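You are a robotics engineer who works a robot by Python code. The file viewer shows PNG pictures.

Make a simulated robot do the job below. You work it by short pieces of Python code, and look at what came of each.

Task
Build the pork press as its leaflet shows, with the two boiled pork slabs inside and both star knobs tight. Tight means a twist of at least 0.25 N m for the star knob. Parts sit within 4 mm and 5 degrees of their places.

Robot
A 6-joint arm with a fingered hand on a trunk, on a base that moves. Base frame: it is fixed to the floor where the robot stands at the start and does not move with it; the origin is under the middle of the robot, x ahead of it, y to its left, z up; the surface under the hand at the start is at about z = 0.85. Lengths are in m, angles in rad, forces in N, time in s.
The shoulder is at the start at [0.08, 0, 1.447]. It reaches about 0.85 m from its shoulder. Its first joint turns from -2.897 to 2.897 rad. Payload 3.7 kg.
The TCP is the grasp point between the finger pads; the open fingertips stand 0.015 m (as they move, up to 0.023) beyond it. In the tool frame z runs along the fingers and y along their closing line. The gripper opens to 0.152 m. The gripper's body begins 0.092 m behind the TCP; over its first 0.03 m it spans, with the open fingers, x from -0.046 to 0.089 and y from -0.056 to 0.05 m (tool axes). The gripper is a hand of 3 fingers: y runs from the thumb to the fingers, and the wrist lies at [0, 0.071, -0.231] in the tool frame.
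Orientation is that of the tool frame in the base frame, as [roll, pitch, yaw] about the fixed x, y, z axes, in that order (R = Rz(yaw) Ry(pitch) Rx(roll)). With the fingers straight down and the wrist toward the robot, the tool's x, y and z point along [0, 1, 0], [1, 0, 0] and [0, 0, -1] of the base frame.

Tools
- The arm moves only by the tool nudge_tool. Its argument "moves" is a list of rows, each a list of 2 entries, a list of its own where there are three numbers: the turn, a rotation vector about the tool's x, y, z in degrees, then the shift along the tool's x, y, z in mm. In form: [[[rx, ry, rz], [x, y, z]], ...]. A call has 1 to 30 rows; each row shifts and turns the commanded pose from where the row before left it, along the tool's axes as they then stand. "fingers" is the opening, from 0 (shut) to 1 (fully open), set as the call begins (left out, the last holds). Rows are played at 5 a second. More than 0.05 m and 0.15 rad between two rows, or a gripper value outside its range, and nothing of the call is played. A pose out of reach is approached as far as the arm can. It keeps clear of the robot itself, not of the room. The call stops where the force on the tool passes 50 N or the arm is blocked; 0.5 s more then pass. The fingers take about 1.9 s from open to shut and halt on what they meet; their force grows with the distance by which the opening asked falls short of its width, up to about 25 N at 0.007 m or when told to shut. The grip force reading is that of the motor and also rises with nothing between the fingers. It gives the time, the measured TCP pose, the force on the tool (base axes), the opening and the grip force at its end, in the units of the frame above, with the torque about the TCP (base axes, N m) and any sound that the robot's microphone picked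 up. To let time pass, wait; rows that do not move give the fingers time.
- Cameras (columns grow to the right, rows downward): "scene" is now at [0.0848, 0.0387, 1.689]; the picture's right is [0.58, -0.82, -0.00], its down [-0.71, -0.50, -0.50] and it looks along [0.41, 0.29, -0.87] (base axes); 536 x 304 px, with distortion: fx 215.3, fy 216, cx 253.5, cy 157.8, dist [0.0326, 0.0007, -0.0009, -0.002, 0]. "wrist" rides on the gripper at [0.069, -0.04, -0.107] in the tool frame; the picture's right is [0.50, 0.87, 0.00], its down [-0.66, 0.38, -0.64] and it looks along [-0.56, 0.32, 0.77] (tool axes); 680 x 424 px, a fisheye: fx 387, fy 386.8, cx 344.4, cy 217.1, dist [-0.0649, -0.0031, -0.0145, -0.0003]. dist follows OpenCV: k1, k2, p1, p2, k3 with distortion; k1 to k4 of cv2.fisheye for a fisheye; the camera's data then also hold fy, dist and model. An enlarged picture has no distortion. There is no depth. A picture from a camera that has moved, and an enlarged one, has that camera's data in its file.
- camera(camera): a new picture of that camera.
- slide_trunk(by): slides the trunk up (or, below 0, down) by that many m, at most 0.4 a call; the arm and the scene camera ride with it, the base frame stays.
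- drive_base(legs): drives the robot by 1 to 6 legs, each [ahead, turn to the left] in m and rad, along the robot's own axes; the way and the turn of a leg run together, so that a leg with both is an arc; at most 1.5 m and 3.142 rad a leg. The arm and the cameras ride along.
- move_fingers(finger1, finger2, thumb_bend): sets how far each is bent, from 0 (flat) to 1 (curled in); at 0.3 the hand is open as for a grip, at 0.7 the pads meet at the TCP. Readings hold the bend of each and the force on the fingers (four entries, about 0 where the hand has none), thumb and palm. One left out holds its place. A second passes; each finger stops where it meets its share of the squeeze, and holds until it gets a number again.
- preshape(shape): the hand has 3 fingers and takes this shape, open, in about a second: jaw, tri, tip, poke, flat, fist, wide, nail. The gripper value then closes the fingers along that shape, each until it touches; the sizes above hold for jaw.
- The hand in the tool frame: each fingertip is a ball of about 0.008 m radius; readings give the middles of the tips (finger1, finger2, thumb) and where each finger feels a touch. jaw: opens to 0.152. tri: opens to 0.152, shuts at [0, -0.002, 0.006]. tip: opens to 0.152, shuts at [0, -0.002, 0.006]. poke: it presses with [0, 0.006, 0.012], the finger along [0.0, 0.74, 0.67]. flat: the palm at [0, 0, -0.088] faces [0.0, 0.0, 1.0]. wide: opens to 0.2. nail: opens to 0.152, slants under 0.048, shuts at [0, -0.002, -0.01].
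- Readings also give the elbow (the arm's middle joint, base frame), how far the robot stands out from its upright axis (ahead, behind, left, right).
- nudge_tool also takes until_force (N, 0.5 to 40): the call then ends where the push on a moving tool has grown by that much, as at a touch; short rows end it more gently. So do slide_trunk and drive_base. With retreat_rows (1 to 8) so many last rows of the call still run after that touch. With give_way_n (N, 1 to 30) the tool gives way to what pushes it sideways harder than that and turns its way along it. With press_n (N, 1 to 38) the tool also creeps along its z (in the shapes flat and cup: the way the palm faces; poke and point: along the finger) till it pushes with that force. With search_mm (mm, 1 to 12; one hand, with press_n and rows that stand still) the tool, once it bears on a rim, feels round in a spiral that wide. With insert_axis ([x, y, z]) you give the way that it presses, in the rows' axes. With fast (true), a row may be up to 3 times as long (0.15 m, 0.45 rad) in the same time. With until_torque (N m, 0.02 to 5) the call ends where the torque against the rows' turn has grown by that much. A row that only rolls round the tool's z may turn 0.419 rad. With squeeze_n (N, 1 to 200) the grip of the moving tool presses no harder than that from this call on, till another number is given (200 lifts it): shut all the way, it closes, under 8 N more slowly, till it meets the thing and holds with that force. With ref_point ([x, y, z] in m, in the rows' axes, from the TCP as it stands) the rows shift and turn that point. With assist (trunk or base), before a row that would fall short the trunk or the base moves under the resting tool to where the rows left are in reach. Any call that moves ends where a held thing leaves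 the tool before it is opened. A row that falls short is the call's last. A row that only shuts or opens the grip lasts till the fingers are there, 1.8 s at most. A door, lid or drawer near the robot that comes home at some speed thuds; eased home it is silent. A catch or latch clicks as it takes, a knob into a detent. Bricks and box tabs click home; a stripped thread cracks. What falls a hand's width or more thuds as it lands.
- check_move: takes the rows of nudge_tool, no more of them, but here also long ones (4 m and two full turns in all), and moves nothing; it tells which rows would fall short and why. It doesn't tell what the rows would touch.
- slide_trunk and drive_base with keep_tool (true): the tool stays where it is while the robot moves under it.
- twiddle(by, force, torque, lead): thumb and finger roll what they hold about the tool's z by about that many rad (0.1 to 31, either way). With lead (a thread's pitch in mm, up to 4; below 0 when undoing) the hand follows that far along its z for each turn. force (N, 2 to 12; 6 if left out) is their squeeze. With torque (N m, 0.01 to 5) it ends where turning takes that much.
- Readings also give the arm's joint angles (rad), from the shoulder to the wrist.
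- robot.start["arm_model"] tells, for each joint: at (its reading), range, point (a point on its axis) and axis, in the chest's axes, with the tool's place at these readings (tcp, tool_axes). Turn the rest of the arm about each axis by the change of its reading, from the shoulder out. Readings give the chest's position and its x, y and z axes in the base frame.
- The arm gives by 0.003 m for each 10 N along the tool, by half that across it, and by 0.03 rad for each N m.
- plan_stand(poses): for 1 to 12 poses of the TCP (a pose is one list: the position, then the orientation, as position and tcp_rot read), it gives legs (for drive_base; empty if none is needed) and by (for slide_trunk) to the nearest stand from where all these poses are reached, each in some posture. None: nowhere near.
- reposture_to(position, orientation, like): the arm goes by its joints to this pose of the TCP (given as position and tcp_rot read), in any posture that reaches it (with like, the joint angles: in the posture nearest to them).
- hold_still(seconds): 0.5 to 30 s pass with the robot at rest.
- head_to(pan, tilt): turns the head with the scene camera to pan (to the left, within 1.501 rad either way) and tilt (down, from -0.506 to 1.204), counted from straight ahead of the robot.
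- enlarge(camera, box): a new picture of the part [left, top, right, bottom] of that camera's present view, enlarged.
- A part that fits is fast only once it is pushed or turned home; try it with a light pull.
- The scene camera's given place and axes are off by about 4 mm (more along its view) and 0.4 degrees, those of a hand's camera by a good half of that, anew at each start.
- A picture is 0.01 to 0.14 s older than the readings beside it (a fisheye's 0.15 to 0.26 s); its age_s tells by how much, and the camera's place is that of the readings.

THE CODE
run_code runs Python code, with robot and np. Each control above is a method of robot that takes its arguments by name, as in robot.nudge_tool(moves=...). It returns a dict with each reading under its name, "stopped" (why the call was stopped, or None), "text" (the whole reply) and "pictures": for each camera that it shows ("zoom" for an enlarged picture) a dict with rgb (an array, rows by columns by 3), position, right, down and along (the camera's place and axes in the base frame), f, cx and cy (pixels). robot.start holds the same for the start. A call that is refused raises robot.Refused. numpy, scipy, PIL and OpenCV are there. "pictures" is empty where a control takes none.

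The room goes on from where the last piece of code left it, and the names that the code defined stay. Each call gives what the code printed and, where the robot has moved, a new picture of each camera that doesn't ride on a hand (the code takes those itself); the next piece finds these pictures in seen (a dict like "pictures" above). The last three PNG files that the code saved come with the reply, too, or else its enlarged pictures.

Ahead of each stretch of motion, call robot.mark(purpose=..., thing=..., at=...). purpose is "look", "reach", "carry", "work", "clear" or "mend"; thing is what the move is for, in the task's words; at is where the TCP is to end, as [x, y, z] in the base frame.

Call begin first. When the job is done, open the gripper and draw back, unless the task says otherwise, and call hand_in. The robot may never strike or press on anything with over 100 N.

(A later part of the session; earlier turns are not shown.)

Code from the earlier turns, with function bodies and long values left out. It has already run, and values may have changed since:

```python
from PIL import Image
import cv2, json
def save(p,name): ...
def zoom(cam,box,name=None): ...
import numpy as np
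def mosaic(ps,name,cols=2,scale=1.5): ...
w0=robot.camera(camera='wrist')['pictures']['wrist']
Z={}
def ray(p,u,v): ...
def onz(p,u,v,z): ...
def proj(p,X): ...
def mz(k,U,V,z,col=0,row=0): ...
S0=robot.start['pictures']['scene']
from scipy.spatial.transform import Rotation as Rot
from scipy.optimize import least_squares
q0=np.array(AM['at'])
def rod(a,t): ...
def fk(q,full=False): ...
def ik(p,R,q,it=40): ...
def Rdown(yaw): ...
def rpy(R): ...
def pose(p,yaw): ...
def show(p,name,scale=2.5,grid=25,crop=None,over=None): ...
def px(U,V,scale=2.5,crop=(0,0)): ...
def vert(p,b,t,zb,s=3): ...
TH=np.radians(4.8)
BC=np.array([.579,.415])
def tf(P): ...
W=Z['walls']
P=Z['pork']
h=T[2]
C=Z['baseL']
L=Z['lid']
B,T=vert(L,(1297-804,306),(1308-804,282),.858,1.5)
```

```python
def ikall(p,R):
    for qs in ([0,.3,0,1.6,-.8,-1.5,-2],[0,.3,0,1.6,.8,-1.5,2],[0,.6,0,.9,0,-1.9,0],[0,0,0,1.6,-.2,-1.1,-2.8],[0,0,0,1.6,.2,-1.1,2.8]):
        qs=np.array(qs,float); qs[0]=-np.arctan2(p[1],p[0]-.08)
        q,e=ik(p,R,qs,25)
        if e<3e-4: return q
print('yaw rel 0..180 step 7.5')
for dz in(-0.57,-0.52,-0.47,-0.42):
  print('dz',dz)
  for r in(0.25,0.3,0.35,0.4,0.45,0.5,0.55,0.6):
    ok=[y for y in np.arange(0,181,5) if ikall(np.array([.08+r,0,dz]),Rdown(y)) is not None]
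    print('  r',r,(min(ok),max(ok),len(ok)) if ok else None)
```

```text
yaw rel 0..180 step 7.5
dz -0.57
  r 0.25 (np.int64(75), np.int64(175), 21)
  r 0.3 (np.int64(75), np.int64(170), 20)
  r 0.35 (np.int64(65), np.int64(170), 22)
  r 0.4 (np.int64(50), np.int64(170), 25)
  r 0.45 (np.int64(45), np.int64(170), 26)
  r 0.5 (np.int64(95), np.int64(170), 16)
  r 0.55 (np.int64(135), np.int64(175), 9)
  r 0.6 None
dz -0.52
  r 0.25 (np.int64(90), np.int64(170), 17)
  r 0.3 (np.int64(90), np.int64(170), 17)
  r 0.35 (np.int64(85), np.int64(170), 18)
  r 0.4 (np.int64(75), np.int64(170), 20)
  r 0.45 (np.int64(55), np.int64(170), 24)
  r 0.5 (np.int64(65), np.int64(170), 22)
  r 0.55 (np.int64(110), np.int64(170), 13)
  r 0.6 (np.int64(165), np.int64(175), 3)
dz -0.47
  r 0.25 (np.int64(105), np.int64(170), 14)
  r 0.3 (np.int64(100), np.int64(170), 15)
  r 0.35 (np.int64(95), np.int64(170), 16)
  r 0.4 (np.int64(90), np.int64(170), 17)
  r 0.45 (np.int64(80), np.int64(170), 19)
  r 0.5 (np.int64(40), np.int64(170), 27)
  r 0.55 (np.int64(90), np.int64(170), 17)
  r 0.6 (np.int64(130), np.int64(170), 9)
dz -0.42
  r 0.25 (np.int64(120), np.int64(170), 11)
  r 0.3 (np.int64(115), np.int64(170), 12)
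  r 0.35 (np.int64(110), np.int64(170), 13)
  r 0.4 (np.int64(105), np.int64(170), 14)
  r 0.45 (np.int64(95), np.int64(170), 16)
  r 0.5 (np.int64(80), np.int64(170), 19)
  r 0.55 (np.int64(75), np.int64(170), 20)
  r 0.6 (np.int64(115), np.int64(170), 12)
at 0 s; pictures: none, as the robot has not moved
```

```python
ST={'r':robot.start}
def cur():
    r=ST['r']; return np.array(r['position'],float),Rot.from_euler('xyz',r['tcp_rot']).as_matrix()
def yaw_of(R): return np.degrees(np.arctan2(R[1,1],R[0,1]))
def torows(P,Rs):
    rows=[]
    for (p0,R0),(p1,R1) in zip(zip(P[:-1],Rs[:-1]),zip(P[1:],Rs[1:])):
        rv=np.degrees(Rot.from_matrix(R0.T@R1).as_rotvec()); d=R0.T@(p1-p0)*1000
        rows.append([np.round(rv,3).tolist(),np.round(d,3).tolist()])
    return rows
def resample(P,Rs,step=.042,rstep=.13,ease=(2,2)):
    P=np.array(P); rot=Rot.from_matrix(np.array(Rs))
    c=np.maximum(np.linalg.norm(np.diff(P,axis=0),axis=1)/step,(rot[:-1].inv()*rot[1:]).magnitude()/rstep)+1e-9
    s=np.r_[0,np.cumsum(c)]; L=s[-1]
    n=1
    while True:
        w=np.array([min(1,(i+1)/(ease[0]+1),(n-i)/(ease[1]+1)) for i in range(n)])
        if w.sum()>=L: break
        n+=1
    ss=np.clip(np.r_[0,np.cumsum(w)]*L/w.sum(),0,L)
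    from scipy.spatial.transform import Slerp
    return np.array([np.interp(ss,s,P[:,k]) for k in range(3)]).T,Slerp(s,rot)(ss).as_matrix()
def brief(r):
    ST['r']=r
    p,R=cur()
    print('t',r['clock'],'stop:',r['stopped'],'| p',p,'yaw %.1f'%yaw_of(R),'zax',R[:,2],'| F',r['ft_force'],'T',r['ft_torque'],'gap',r['finger_gap'],'grip',r['grasp_force'])
    print('   q',r['joint angles'],'chest',r['chest position'],'ff',r['finger forces'])
    known=('clock','position','tcp_rot','ft_force','ft_torque','finger_gap','grasp_force','shape','bend','finger forces','fingertips','joint angles','elbow','trunk travel','robot x','stands out','chest','head pan')
    ex=[l for l in r['text'].split('\n') if l.strip() and not l.startswith(known)]
    if ex: print('   ',' | '.join(ex))
    return r
chest=np.array([0,0,1.447])
a=np.radians(-60); pt=np.array([.08+.38*np.cos(a),.38*np.sin(a),1.04])
qt=ikall(pt-chest,Rdown(98)); print(pt,qt)
P=[];Rs=[]
for s in np.linspace(0,1,41):
    q=q0+(qt-q0)*s
    p,R=fk(q); P.append(p+chest); Rs.append(R)
    if int(round(s*40))%4==0: print(round(s,2),p+chest,R[:,2],round(yaw_of(R)))
P1,R1=resample(P,Rs); rows=torows(P1,R1); print(len(rows))
print(robot.check_move(moves=rows)['text'])
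```

```text
[ 0.27   -0.3291  1.04  ] [ 0.9631  0.1926  0.      2.124  -0.2957 -1.6694 -2.8021]
0.0 [ 0.5232 -0.1159  0.9231] [ 0.     -0.0001 -1.    ] 0
0.1 [ 0.5361 -0.1351  0.9233] [ 0.1164  0.1141 -0.9866] 8
0.2 [ 0.5399 -0.1564  0.9294] [ 0.207   0.2079 -0.956 ] 16
0.3 [ 0.5337 -0.179   0.9393] [ 0.2672  0.28   -0.922 ] 26
0.4 [ 0.5178 -0.2023  0.951 ] [ 0.2966  0.3288 -0.8966] 37
0.5 [ 0.4927 -0.2257  0.9634] [ 0.2977  0.3516 -0.8876] 50
0.6 [ 0.4596 -0.2489  0.9759] [ 0.2747  0.3452 -0.8974] 62
0.7 [ 0.4197 -0.2715  0.9886] [ 0.2315  0.3067 -0.9232] 73
0.8 [ 0.3741 -0.293   1.0026] [ 0.1708  0.2345 -0.957 ] 83
0.9 [ 0.3239 -0.3126  1.0191] [ 0.0937  0.1304 -0.987 ] 91
1.0 [ 0.27   -0.3291  1.04  ] [ 0.  0. -1.] 98
18
every row is in reach
fingertips at the last pose, as now bent (base frame): [[0.192, -0.298, 1.034], [0.336, -0.277, 1.034], [0.282, -0.412, 1.034]]
at 0 s; pictures: scene
```

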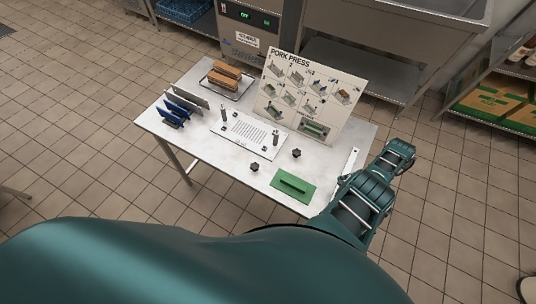

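```python
robot.mark(purpose='reach',thing='first long wall (hand into travel pose before driving)',at=pt.tolist())
r=brief(robot.nudge_tool(moves=rows,fingers=0.3))
print(r['fingertips'],r['bend'],r['stands out'],list(r['pictures']))
def wr():
    return robot.camera(camera='wrist')['pictures']['wrist']
w1=wr(); show(w1,'a.png',2)
```

```text
t 4.1 stop: None | p [ 0.2678 -0.3269  1.0409] yaw 97.9 zax [ 0.0028  0.002  -1.    ] | F [-0.6, -0.3, -0.4] T [0.01, 0.0, 0.01] gap 0.0465 grip 0.1
   q [0.967, 0.192, 0.0, 2.129, -0.291, -1.674, -2.803] chest [0.0016, 0.0008, 1.4476] ff [0.0, 0.0, 0.0, 0.0, 0.1, 0.0]
    joints allow a turn about the tool's z of: [0.873, -0.175]
[[0.0269, 0.0153, 0.0065], [-0.027, 0.0157, 0.0057], [0.0001, -0.0313, 0.0063]] [0.58, 0.58, 0.58] [0.332, 0.268, 0.304, 0.403] []
at 4 s; pictures: scene, a.png
```

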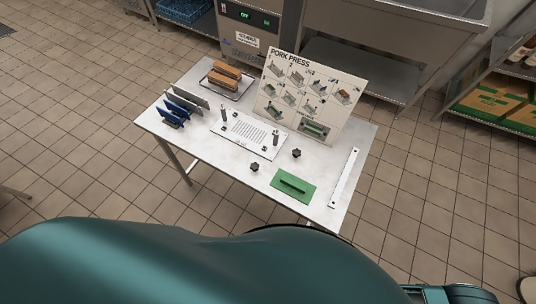

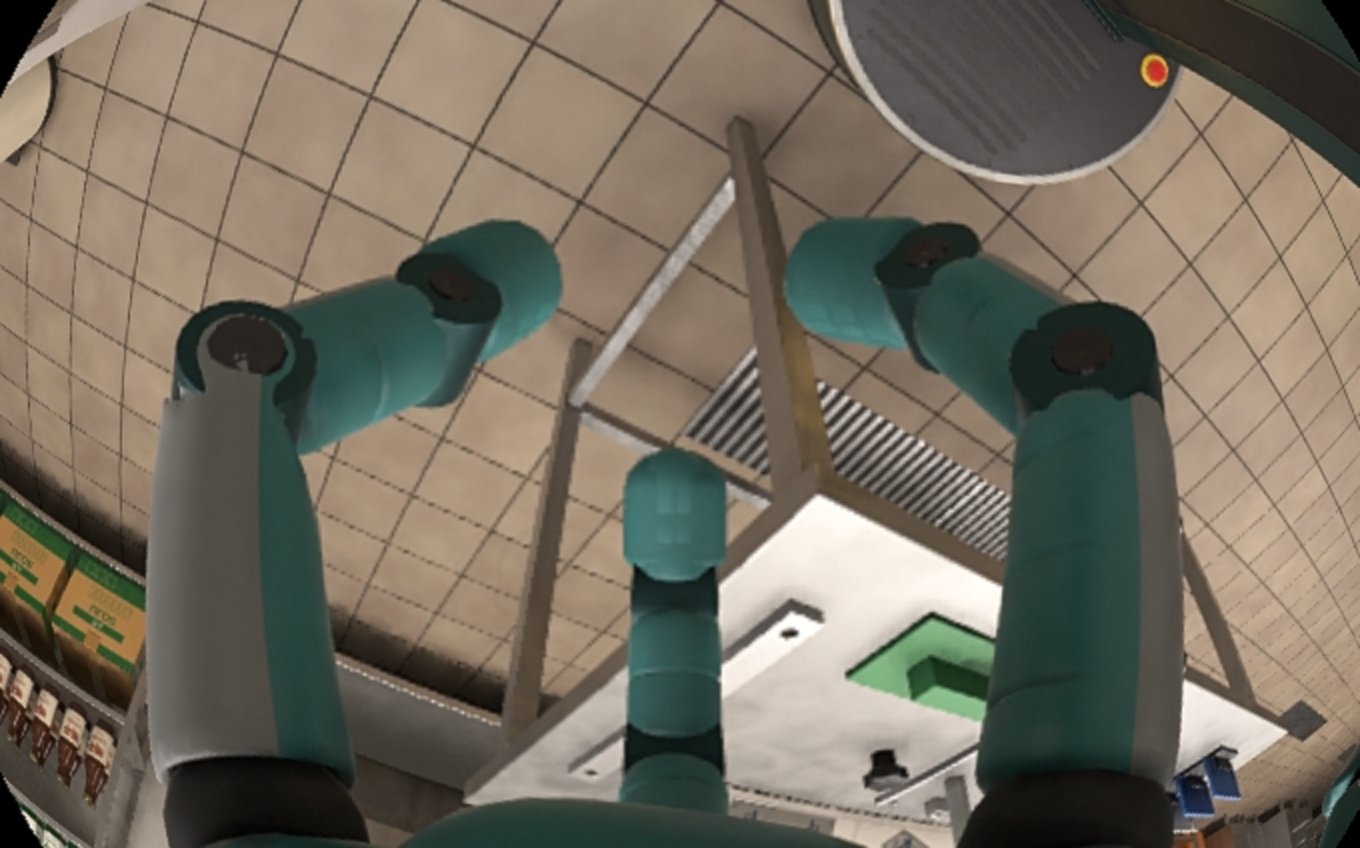

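```python
rim=[(832,0),(845,60),(880,115),(940,163),(1030,183),(1110,163),(1160,118),(1180,72)]
def fitc(z):
    Q=np.array([onz(w1,*px(u,v,2),z)[:2] for u,v in rim])
    s=least_squares(lambda x:np.linalg.norm(Q-x[:2],axis=1)-x[2],[0,0,.27]); return s.x
for z in(.15,.2,.25,.3,.35): print(z,fitc(z))
for u,v in[(1120,35),(1180,70),(1270,118),(1358,170),(1200,10),(1358,110),(1090,5)]:
    o,d=ray(w1,*px(u,v,2)); print((u,v),'az',np.degrees(np.arctan2(d[1],d[0])),[ (o+d*(yy-o[1])/d[1]) for yy in(-.08,0,.08)])
print('leg foot',onz(w1,*px(740,120,2),0),onz(w1,*px(1250,700,2),0))
print('corner',onz(w1,*px(820,494,2),.85),onz(seen['scene'],337,238,.85) )
print({k:v for k,v in seen['scene'].items() if k!='rgb'})
zz=zoom('wrist',[400,0,680,160],'a.png')
Z['bar']=zoom('scene',[310,140,380,215]); show(Z['bar'],'b.png',2.5)
```

```text
0.15 [-0.0163  0.0352  0.2846]
0.2 [-0.0051  0.0145  0.2704]
0.25 [ 0.006  -0.0061  0.2561]
0.3 [ 0.0172 -0.0268  0.2418]
0.35 [ 0.0283 -0.0475  0.2275]
(1120, 35) az 119.39301895195209 [array([ 0.0386, -0.08  ,  0.6011]), array([-0.0065,  0.    ,  0.4542]), array([-0.0515,  0.08  ,  0.3074])]
(1180, 70) az 118.80373317952635 [array([ 0.0426, -0.08  ,  0.6966]), array([-0.0014,  0.    ,  0.5755]), array([-0.0454,  0.08  ,  0.4544])]
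(1270, 118) az 119.54194486525007 [array([ 0.0376, -0.08  ,  0.8012]), array([-0.0078,  0.    ,  0.7083]), array([-0.0531,  0.08  ,  0.6154])]
(1358, 170) az 120.88361994694212 [array([ 0.0283, -0.08  ,  0.8846]), array([-0.0196,  0.    ,  0.8142]), array([-0.0674,  0.08  ,  0.7437])]
(1200, 10) az 127.77141068221574 [array([-0.0242, -0.08  ,  0.6601]), array([-0.0862,  0.    ,  0.5292]), array([-0.1482,  0.08  ,  0.3982])]
(1358, 110) az 126.65966345208383 [array([-0.0152, -0.08  ,  0.8572]), array([-0.0747,  0.    ,  0.7794]), array([-0.1342,  0.08  ,  0.7016])]
(1090, 5) az 121.97226306047895 [array([ 0.0205, -0.08  ,  0.5241]), array([-0.0294,  0.    ,  0.3566]), array([-0.0794,  0.08  ,  0.189 ])]
leg foot [ 0.4264 -0.1057  0.    ] [0.6357 3.257  0.    ]
corner [ 0.3922 -0.1408  0.85  ] [ 0.3783 -0.1307  0.85  ]
{'position': array([0.0847, 0.0386, 1.689 ]), 'right': array([ 0.5779, -0.8161,  0.    ]), 'down': array([-0.7079, -0.5012, -0.4976]), 'along': array([ 0.4061,  0.2875, -0.8674]), 'f': 215.3, 'cx': 253.5, 'cy': 157.8, 'fy': 216.0, 'dist': array([ 0.0326,  0.0007, -0.0009, -0.002 ,  0.    ]), 'model': 'radial', 'age_s': 0.091}
at 4 s; pictures: a.png, b.png
```

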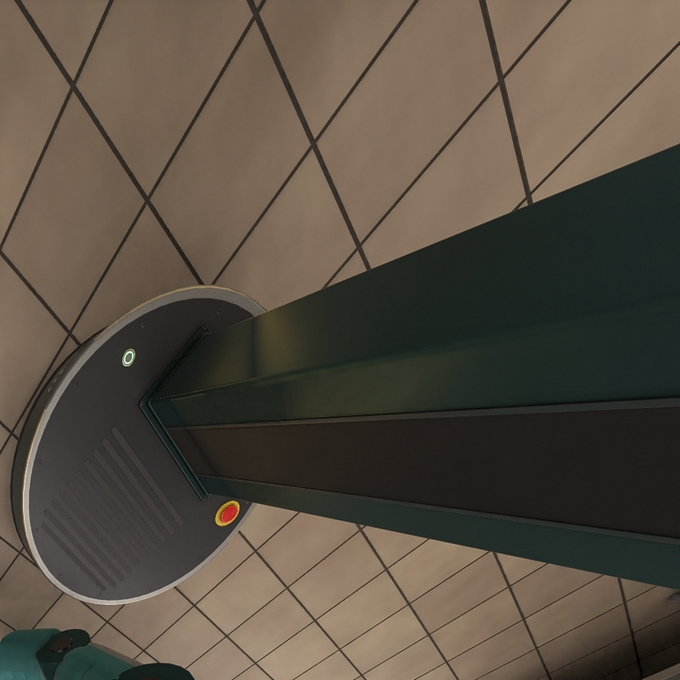

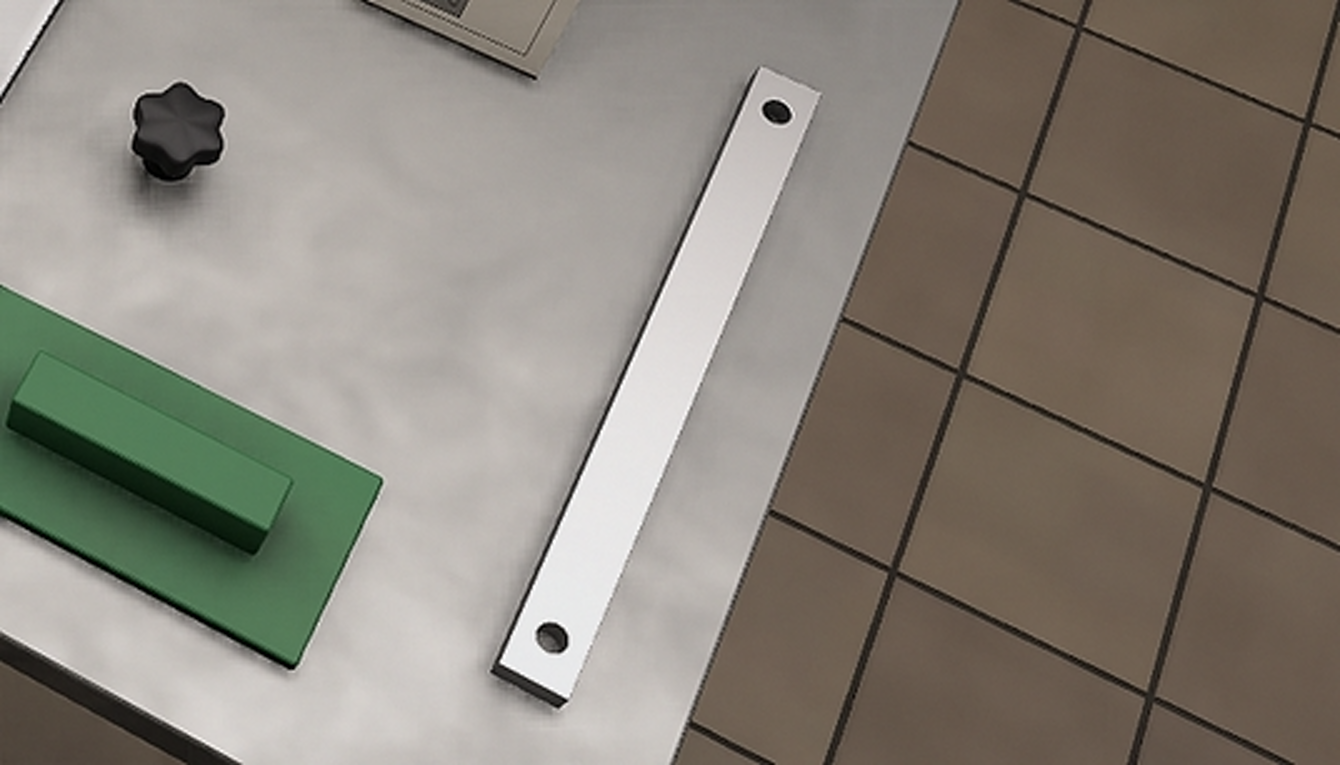

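```python
def wf(u,v,z): return np.array([BC[0]+u*np.cos(TH)-v*np.sin(TH),BC[1]+u*np.sin(TH)+v*np.cos(TH),z])
print('left leg',tf(onz(a if isinstance(a,dict) else S0,190,186,0)))
zl=zoom('scene',[160,150,220,195]); show(zl,'a.png',2)
def chk(p,R):
    p0,R0=cur()
    P=[];Rs=[]
    qa=np.array(ST['r']['joint angles']); qb=ikall(p-np.array([0,0,1.447]),R)
    rows=torows([p0,p],[R0,R])
    return robot.check_move(moves=rows)['text']
for r_,az,rel,z in[(.22,40,140,.915),(.25,35,145,.915),(.28,30,150,.915),(.25,35,145,1.0),(.30,27,93,.915),(.33,25,95,.915),(.33,25,95,.97),(.35,-38,158,1.03)]:
    a_=np.radians(az); p=np.array([.08+r_*np.cos(a_),r_*np.sin(a_),z]); R=Rdown(az+rel)
    print(r_,az,rel,z,ikall(p-np.array([0,0,1.48]),R)); print('    ',chk(p,R).split('\nfingertips')[0])
```

```text
left leg [-0.1933  0.4783  0.    ]
0.22 40 140 0.915 [-0.9647 -0.3739  0.      2.063  -0.5814 -1.2941 -2.1287]
     would fall short: row 1 (row 1: the arm would meet the robot's body; short by 0.272 m and 0.803 rad; another posture of the arm reaches the last pose; with assist the robot looks for a place from which the rows are in reach)
0.25 35 145 0.915 [-0.8182 -0.3009  0.      2.0121 -0.5197 -1.2368 -2.2706]
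     would fall short: row 1 (row 1: the arm would meet the robot's body; short by 0.253 m and 0.75 rad; another posture of the arm reaches the last pose; with assist the robot looks for a place from which the rows are in reach)
0.28 30 150 0.915 [-0.6832 -0.2259  0.      1.9528 -0.4527 -1.1881 -2.4045]
     every row is in reach
0.25 35 145 1.0 [-0.8182 -0.2544  0.      2.3049 -0.4887 -1.5346 -2.4368]
     would fall short: row 1 (row 1: joint 3 at its end (1 is at the shoulder); short by 0.244 m and 0.733 rad; another posture of the arm reaches the last pose; with assist the robot looks for a place from which the rows are in reach)
0.3 27 93 0.915 [-0.7046  0.0165  0.      1.7112 -0.7081 -1.807  -1.534 ]
     every row is in reach
0.33 25 95 0.915 [-0.6499  0.0954  0.      1.616  -0.7066 -1.7596 -1.5653]
     every row is in reach
0.33 25 95 0.97 [-0.6499  0.1131  0.      1.8035 -0.7437 -1.9134 -1.7061]
     every row is in reach
0.35 -38 158 1.03 [ 0.5705  0.0457  0.      2.1296 -0.2996 -1.5363 -2.7542]
     every row is in reach
at 4 s; pictures: scene, a.png
```

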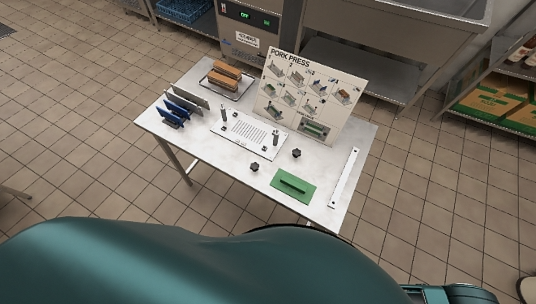

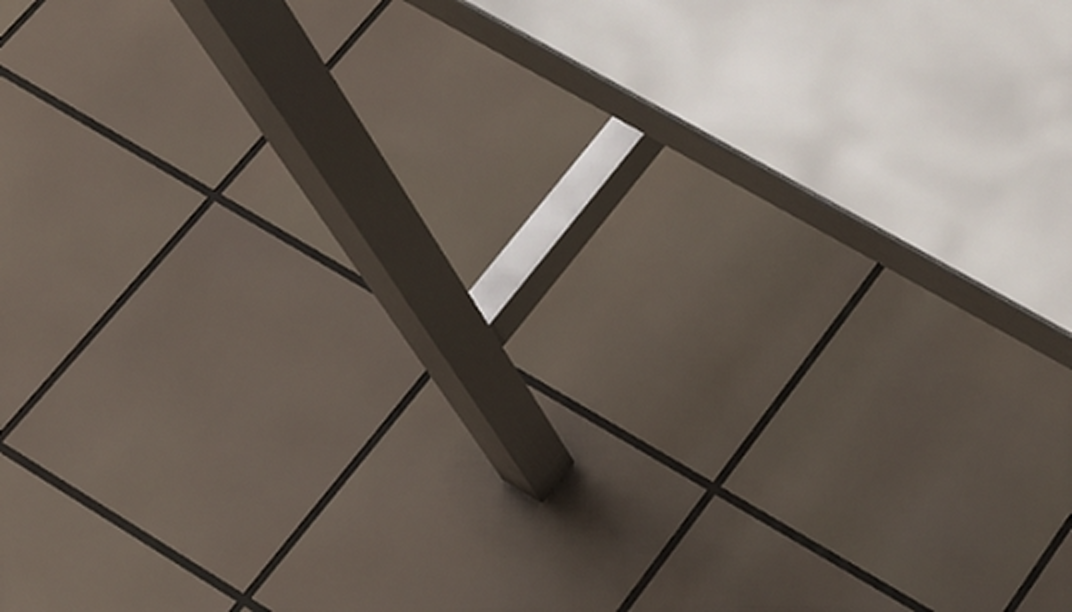

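```python
def runlegs(x,legs):
    x=np.array(x,float)
    for d,t in legs:
        if abs(t)<1e-6: x[:2]+=d*np.array([np.cos(x[2]),np.sin(x[2])])
        else: x[:2]+=d/t*np.array([np.sin(x[2]+t)-np.sin(x[2]),-np.cos(x[2]+t)+np.cos(x[2])])
        x[2]+=t
    return x
tg=np.r_[wf(-.47,.21,0)[:2],TH]
mk=lambda z:[[.05,z[0]],[z[1],0],[.06,TH-z[0]]]
s=least_squares(lambda z:(runlegs([0,0,0],mk(z))-tg)[:2],[1.5,.5]); legs=[[float(a),float(b)] for a,b in mk(s.x)]
print(tg,legs)
robot.mark(purpose='reach',thing='first long wall (drive to the stand at the rack and press base)',at=[0.39,0.28,1.04])
r=brief(robot.drive_base(legs=legs)); print(r['robot x, y, heading'])
r=brief(robot.head_to(pan=0.0,tilt=1.05))
```

```text
[0.0931 0.5849 0.0838] [[0.05, 1.5273886820048415], [0.5144914011214246, 0.0], [0.06, -1.4436128779091137]]
t 14.4 stop: None | p [0.3705 0.2815 1.0408] yaw 103.0 zax [-0.0037  0.0028 -1.    ] | F [0.2, 0.1, -0.3] T [0.01, 0.04, 0.02] gap 0.0465 grip 0.1
   q [0.965, 0.192, 0.0, 2.129, -0.293, -1.676, -2.808] chest [0.0735, 0.5857, 1.4471] ff [0.0, 0.0, 0.1, 0.1, 0.0, 0.0]
[0.0749, 0.5867, 0.089]
t 15.8 stop: None | p [0.3709 0.2818 1.0408] yaw 103.2 zax [-0.0031 -0.0001 -1.    ] | F [-0.2, 0.2, 0.7] T [0.02, -0.01, 0.02] gap 0.0465 grip 0.1
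   q [0.965, 0.192, 0.0, 2.129, -0.293, -1.676, -2.808] chest [0.0749, 0.5865, 1.4459] ff [0.0, 0.0, 0.0, 0.0, 0.0, 0.0]
at 16 s; pictures: scene
```

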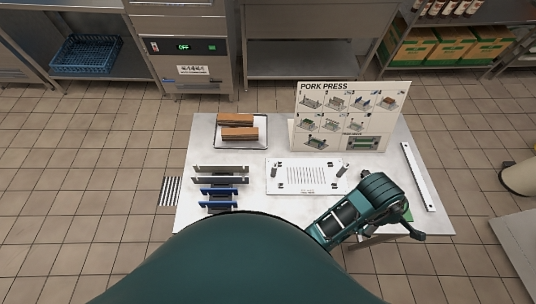

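```python
S1=seen['scene']; print({k:v for k,v in S1.items() if k!='rgb'})
Y={}
Y['bl']=zoom('scene',[258,152,338,198]); Y['br']=zoom('scene',[295,152,375,198]); Y['rack']=zoom('scene',[178,160,268,212]); Y['pork']=zoom('scene',[200,106,290,156])
print(Y['bl']['f'])
show(Y['bl'],'a.png',3); show(Y['br'],'b.png',3); show(Y['rack'],'c.png',3)
```

```text
{'position': array([0.1715, 0.5948, 1.689 ]), 'right': array([ 0.088 , -0.9961,  0.    ]), 'down': array([-0.8641, -0.0763, -0.4975]), 'along': array([ 0.4955,  0.0438, -0.8675]), 'f': 215.3, 'cx': 253.5, 'cy': 157.8, 'fy': 216.0, 'dist': array([ 0.0326,  0.0007, -0.0009, -0.002 ,  0.    ]), 'model': 'radial', 'age_s': 0.078}
1439.0
at 16 s; pictures: a.png, b.png, c.png
```

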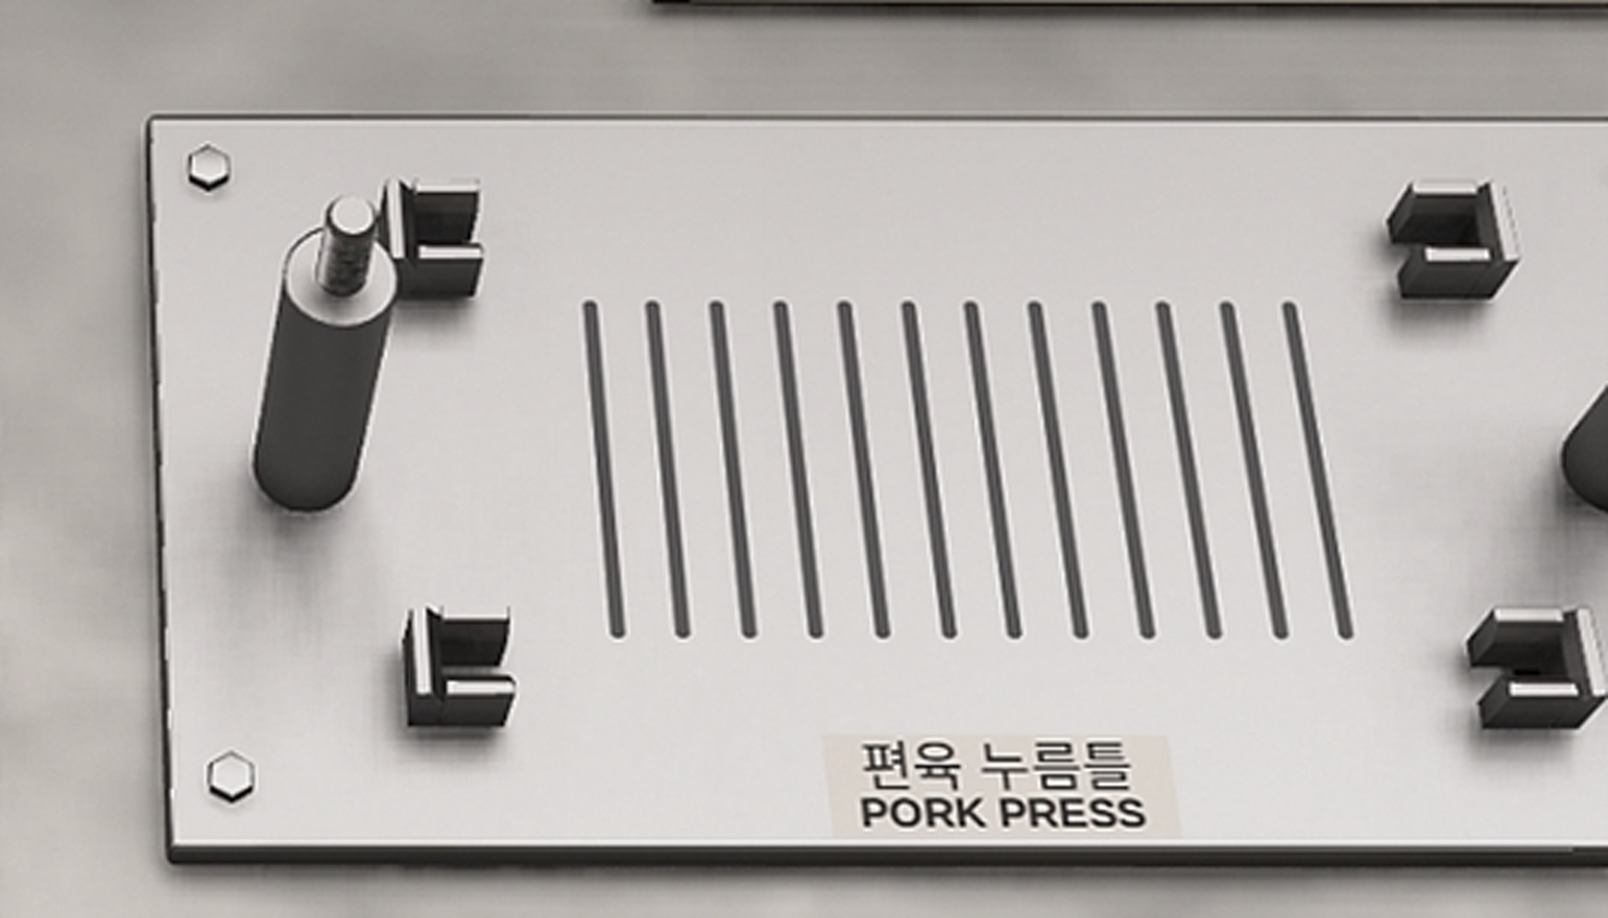

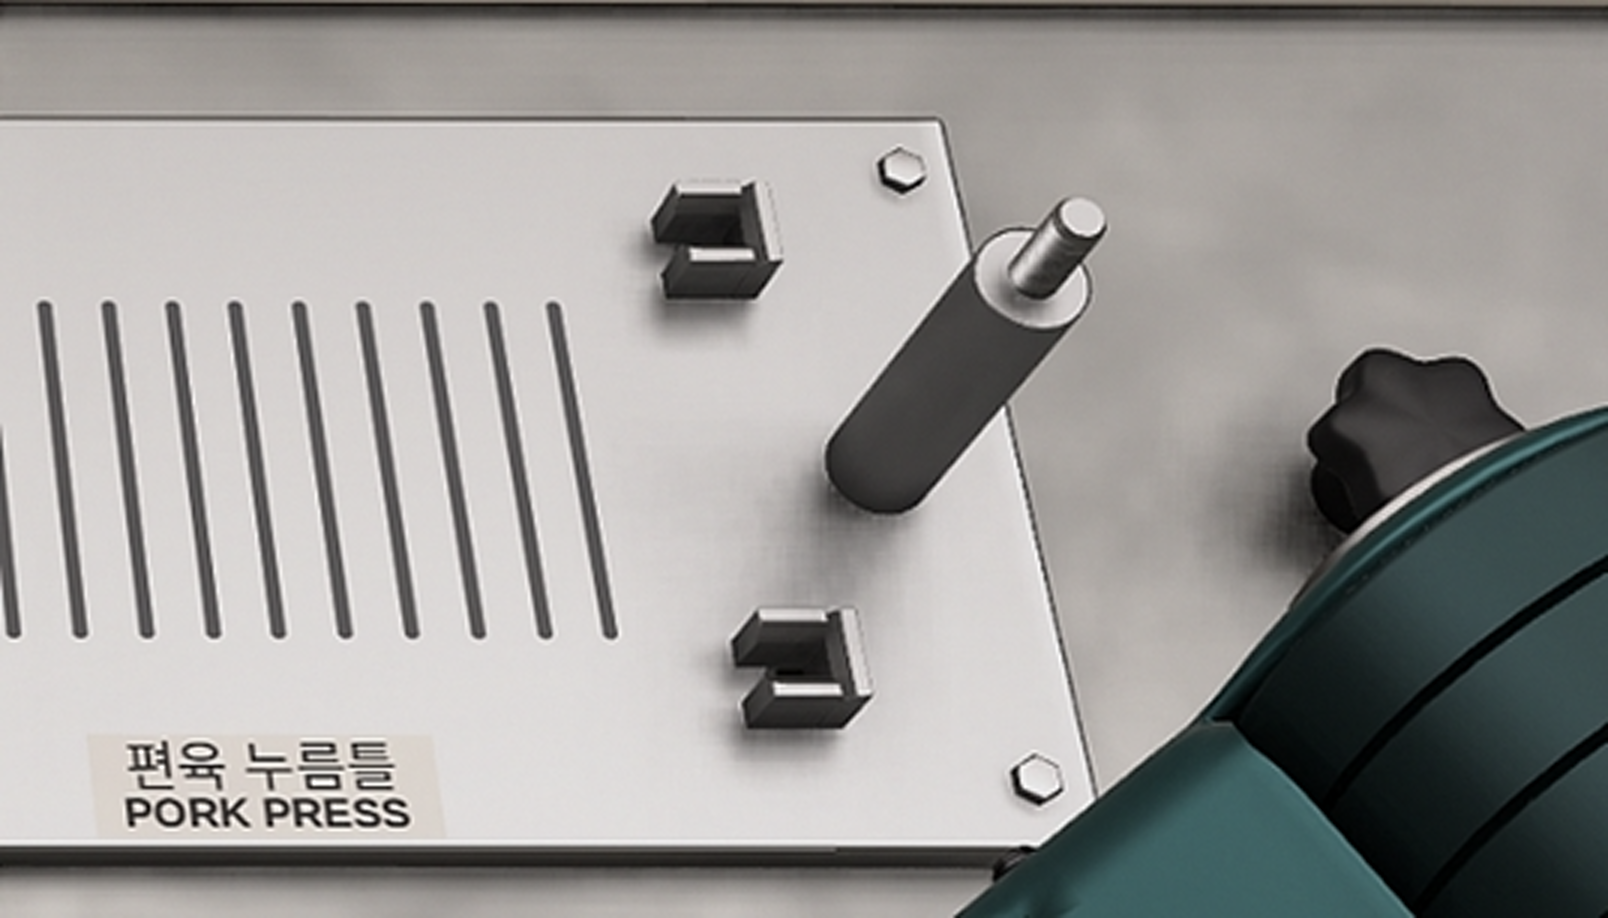

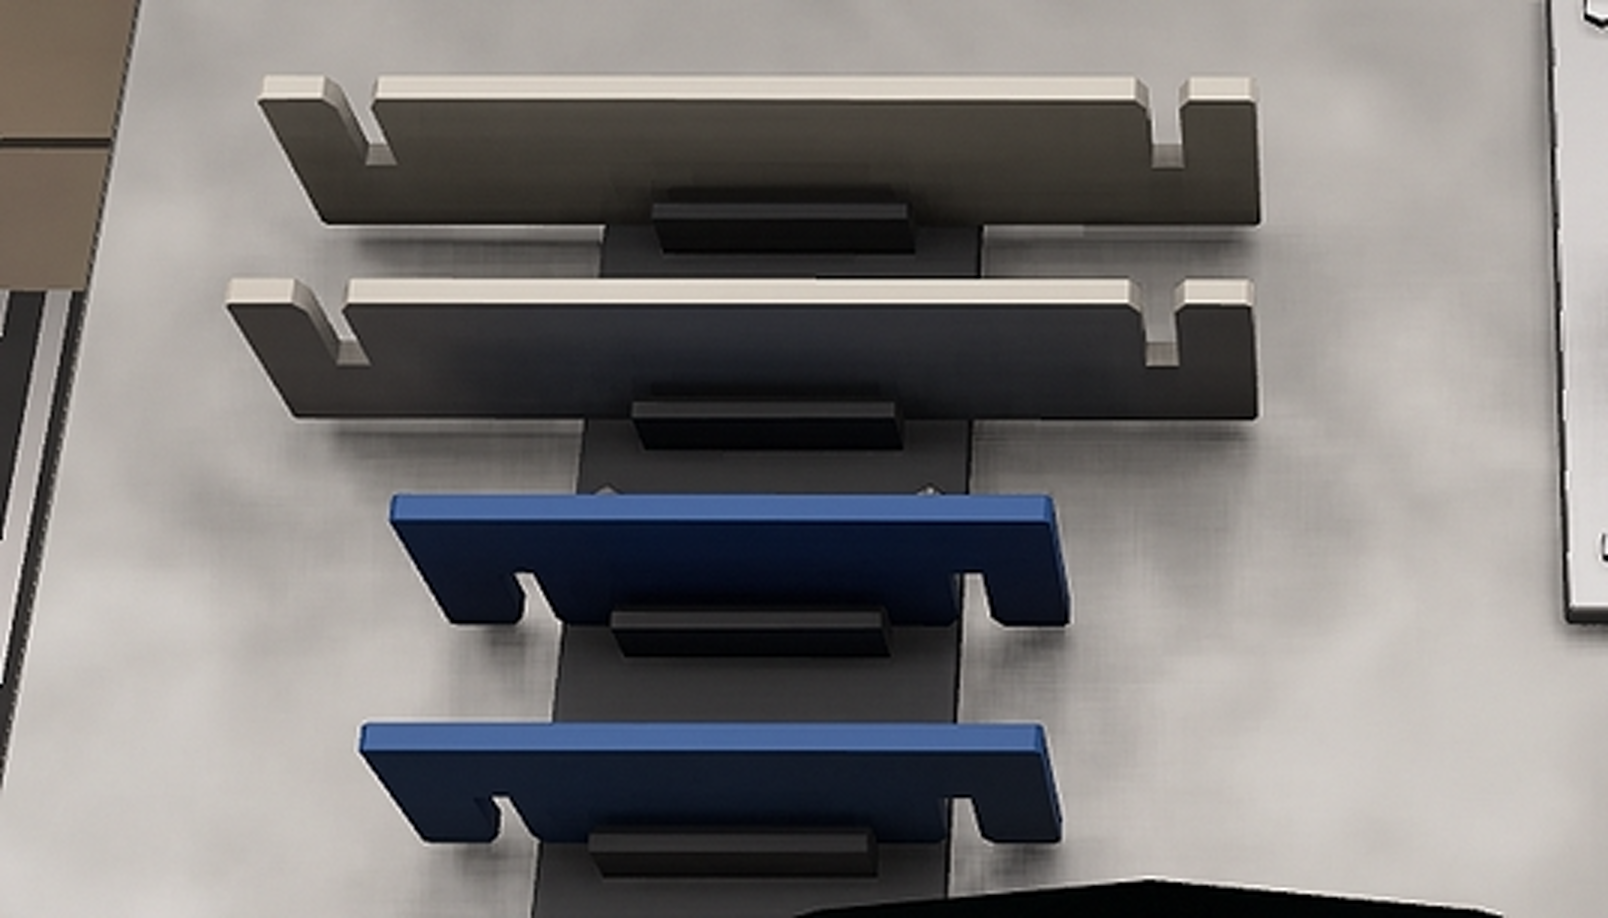

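```python
def oz(p,U,V,z,s=3): return onz(p,*px(U,V,s),z)
bl,br,rk=Y['bl'],Y['br'],Y['rack']
print('bolts',[tf(oz(p,u,v,.861)) for p,u,v in[(bl,209,164),(bl,231,774),(br,902,168),(br,1037,777)]])
print('corners',[tf(oz(p,u,v,.858)) for p,u,v in[(bl,151,119),(bl,172,847),(br,941,121)]])
print('grooves',[tf(oz(bl,u,v,.858)) for u,v in[(591,308),(1290,308),(619,631),(1347,632)]])
for p,b,ts in[(bl,(304,463),[(341,276),(351,213)]),(br,(877,465),[(1033,278),(1081,217)])]:
    for t in ts:
        B,T=vert(p,b,t,.858); print('post',tf(B),tf(T))
print('clip feet',[tf(oz(p,u,v,.858)) for p,u,v in[(bl,410,725),(bl,504,725),(bl,501,665),(bl,474,295),(bl,472,240),(br,746,728),(br,840,728),(br,734,666),(br,666,298),(br,758,298),(br,654,242)]])
B,T=vert(br,(746,728),(775,696),.858); print('clip h',tf(T)); hc=T[2]
print('clip tops',[tf(oz(br,u,v,hc)) for u,v in[(775,696),(774,684),(762,620),(760,609),(840,684),(855,696),(872,696),(856,608),(690,260),(688,249),(679,192),(677,182),(768,260),(783,260)]])
for n,b,t in[('L1',(1259,223),(1256,103)),('L2',(1256,418),(1253,307)),('L1l',(325,222),(259,102)),('L2l',(295,417),(226,306)),('B1',(1069,624),(1051,521)),('B1l',(450,622),(389,520)),('B2',(1061,841),(1041,752)),('B2l',(424,841),(359,751))]:
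    B,T=vert(rk,b,t,.856); print(n,tf(B),tf(T))
print('top far/near',[tf(oz(rk,750,v,.922))[0] for v in(77,101,281,305,495,521,724,752)])
print('slots L',[tf(oz(rk,u,v,.889)) for u,v in[(365,165),(397,165),(1153,167),(1184,167),(337,365),(370,365),(1147,366),(1179,366)]])
print('slots B',[tf(oz(rk,u,v,.889)) for u,v in[(503,573),(534,573),(953,573),(984,573),(477,797),(508,797),(938,798),(970,798)]])
```

```text
bolts [array([0.0722, 0.1505, 0.861 ]), array([-0.0699,  0.1502,  0.861 ]), array([ 0.0725, -0.1631,  0.861 ]), array([-0.0692, -0.163 ,  0.861 ])]
corners [array([0.0852, 0.1628, 0.858 ]), array([-0.0845,  0.1624,  0.858 ]), array([ 0.0862, -0.1754,  0.858 ])]
grooves [array([0.0385, 0.0687, 0.858 ]), array([ 0.0391, -0.0826,  0.858 ]), array([-0.0369,  0.0684,  0.858 ]), array([-0.0365, -0.0828,  0.858 ])]
post [0.0012 0.1323 0.858 ] [0.0011 0.1317 0.9434]
post [0.0012 0.1323 0.858 ] [0.0012 0.132  0.969 ]
post [ 0.002  -0.1451  0.858 ] [ 0.0013 -0.1458  0.9445]
post [ 0.002  -0.1451  0.858 ] [ 0.0014 -0.1458  0.9693]
clip feet [array([-0.058 ,  0.1129,  0.858 ]), array([-0.0579,  0.0936,  0.858 ]), array([-0.0446,  0.0934,  0.858 ]), array([0.0415, 0.0938, 0.858 ]), array([0.0551, 0.0934, 0.858 ]), array([-0.0577, -0.1069,  0.858 ]), array([-0.0576, -0.1262,  0.858 ]), array([-0.044 , -0.1068,  0.858 ]), array([ 0.0417, -0.107 ,  0.858 ]), array([ 0.0418, -0.127 ,  0.858 ]), array([ 0.0554, -0.1067,  0.858 ])]
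clip h [-0.0579 -0.1071  0.8758]
clip tops [array([-0.0579, -0.1071,  0.8758]), array([-0.0553, -0.1073,  0.8758]), array([-0.0413, -0.1074,  0.8758]), array([-0.0389, -0.1074,  0.8758]), array([-0.0552, -0.1207,  0.8758]), array([-0.0578, -0.1232,  0.8758]), array([-0.0578, -0.1266,  0.8758]), array([-0.0386, -0.127 ,  0.8758]), array([ 0.0416, -0.1068,  0.8758]), array([ 0.0442, -0.1069,  0.8758]), array([ 0.0581, -0.1073,  0.8758]), array([ 0.0606, -0.1073,  0.8758]), array([ 0.0417, -0.1235,  0.8758]), array([ 0.0417, -0.1267,  0.8758])]
L1 [0.0138 0.235  0.856 ] [0.0139 0.2345 0.9183]
L2 [-0.0371  0.2349  0.856 ] [-0.037   0.2344  0.9182]
L1l [0.0131 0.461  0.856 ] [0.0128 0.4614 0.9189]
L2l [-0.0378  0.4611  0.856 ] [-0.038   0.4614  0.9188]
B1 [-0.0881  0.2769  0.856 ] [-0.0881  0.2768  0.9195]
B1l [-0.0882  0.4185  0.856 ] [-0.0884  0.4187  0.9193]
B2 [-0.1386  0.2767  0.856 ] [-0.1387  0.2769  0.9183]
B2l [-0.1392  0.4181  0.856 ] [-0.1394  0.4184  0.9194]
top far/near [np.float64(0.018103545021233392), np.float64(0.011938561108093562), np.float64(-0.032947275727259126), np.float64(-0.03875771533884256), np.float64(-0.08338849802646206), np.float64(-0.0893131295995096), np.float64(-0.13414358627411457), np.float64(-0.14013536738425938)]
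slots L [array([0.012 , 0.4438, 0.889 ]), array([0.012 , 0.4363, 0.889 ]), array([0.0122, 0.2592, 0.889 ]), array([0.0123, 0.2519, 0.889 ]), array([-0.039 ,  0.4435,  0.889 ]), array([-0.0389,  0.436 ,  0.889 ]), array([-0.0384,  0.2591,  0.889 ]), array([-0.0384,  0.2518,  0.889 ])]
slots B [array([-0.0888,  0.4   ,  0.889 ]), array([-0.0888,  0.3932,  0.889 ]), array([-0.0884,  0.3005,  0.889 ]), array([-0.0883,  0.2936,  0.889 ]), array([-0.1395,  0.3998,  0.889 ]), array([-0.1395,  0.3932,  0.889 ]), array([-0.1393,  0.3009,  0.889 ]), array([-0.1393,  0.2941,  0.889 ])]
at 16 s; pictures: none, as the robot has not moved
```

```python
w2=wr(); w2r=ST['r']
def circ(c,r,n=16): 
    a=np.linspace(0,2*np.pi,n+1); return np.c_[c[0]+r*np.cos(a),c[1]+r*np.sin(a),np.full(n+1,c[2])]
ov=[[wf(su*.071+.0014,sv*.157-.0066,.861)] for su in(-1,1) for sv in(-1,1)]+[[wf(.0014,sv*.139-.0066,.969)] for sv in(-1,1)]
show(w2,'a.png',2.3,over=ov)
```

```text
at 16 s; pictures: a.png
```

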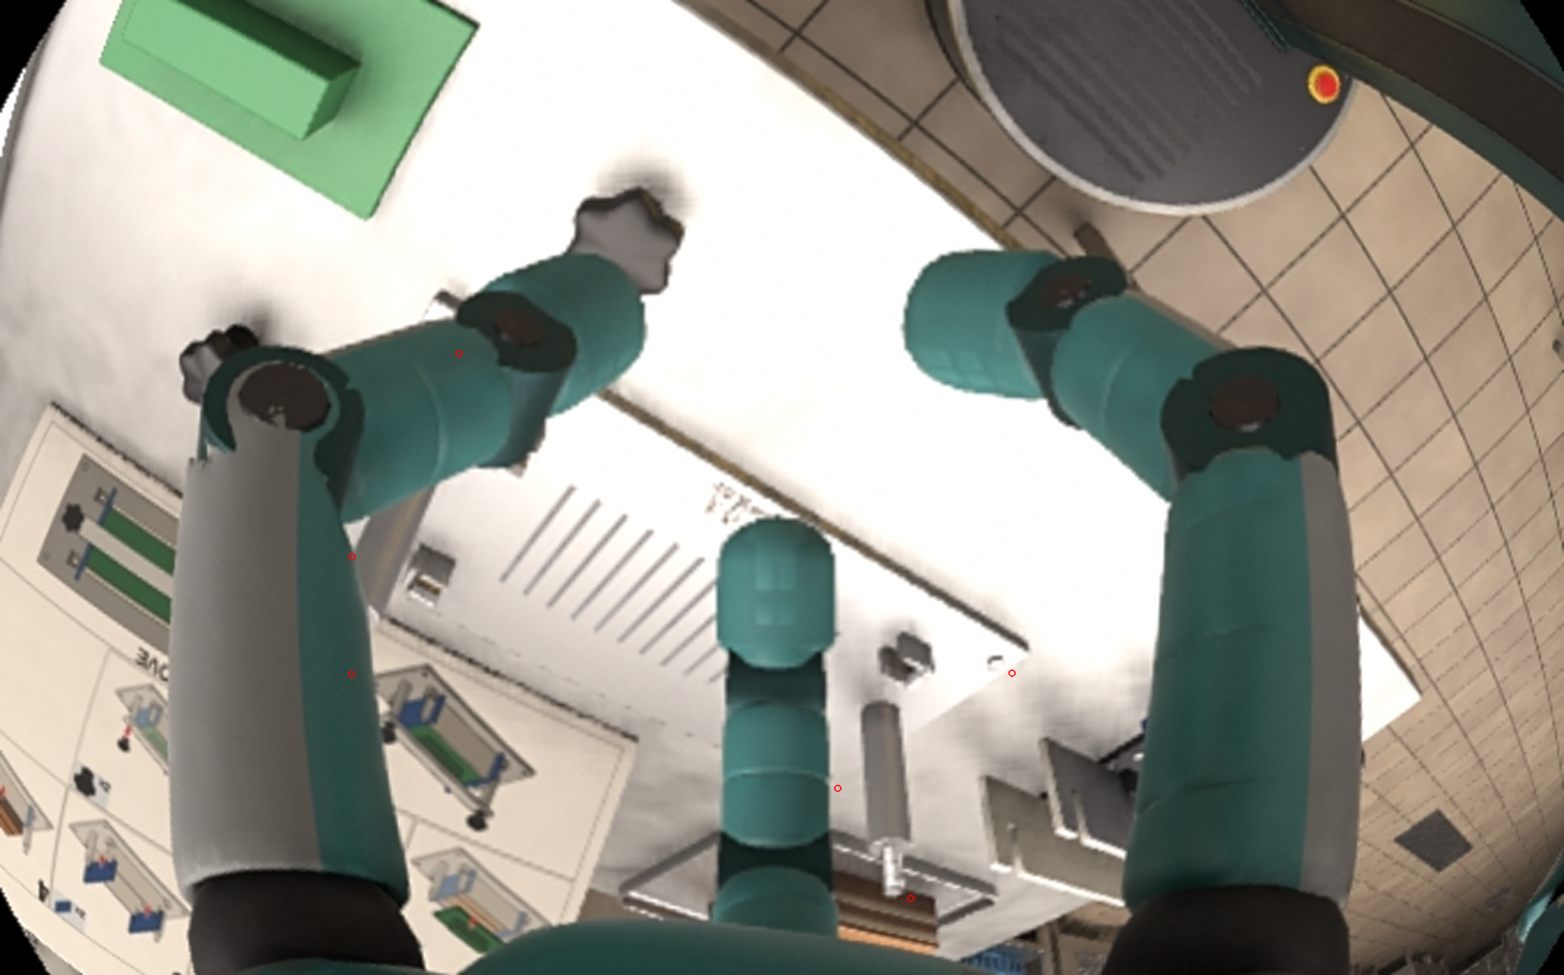

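```python
def camrel(w,r):
    p=np.array(r['position']); R=Rot.from_euler('xyz',r['tcp_rot']).as_matrix()
    return R.T@(w['position']-p),R.T@np.array([w['right'],w['down'],w['along']]).T
print(camrel(w0,robot.start)); print(camrel(w2,w2r))
w2a=zoom('wrist',[160,190,460,400]); print(w2a['rgb'].shape,w2a['f']); show(w2a,'a.png',2.3)
w2b=zoom('wrist',[30,0,230,120]); show(w2b,'b.png',2)
show(Z['baseR'],'c.png',3)
```

```text
(array([ 0.0691, -0.0393, -0.1059]), array([[ 0.4996, -0.6628, -0.5577],
       [ 0.8663,  0.3818,  0.3222],
       [-0.0005, -0.644 ,  0.7649]]))
(array([ 0.0678, -0.0391, -0.1061]), array([[ 0.4996, -0.6624, -0.5582],
       [ 0.8662,  0.3811,  0.323 ],
       [-0.0013, -0.6451,  0.7642]]))
(680, 680, 3) 727.2
at 16 s; pictures: a.png, b.png, c.png
```

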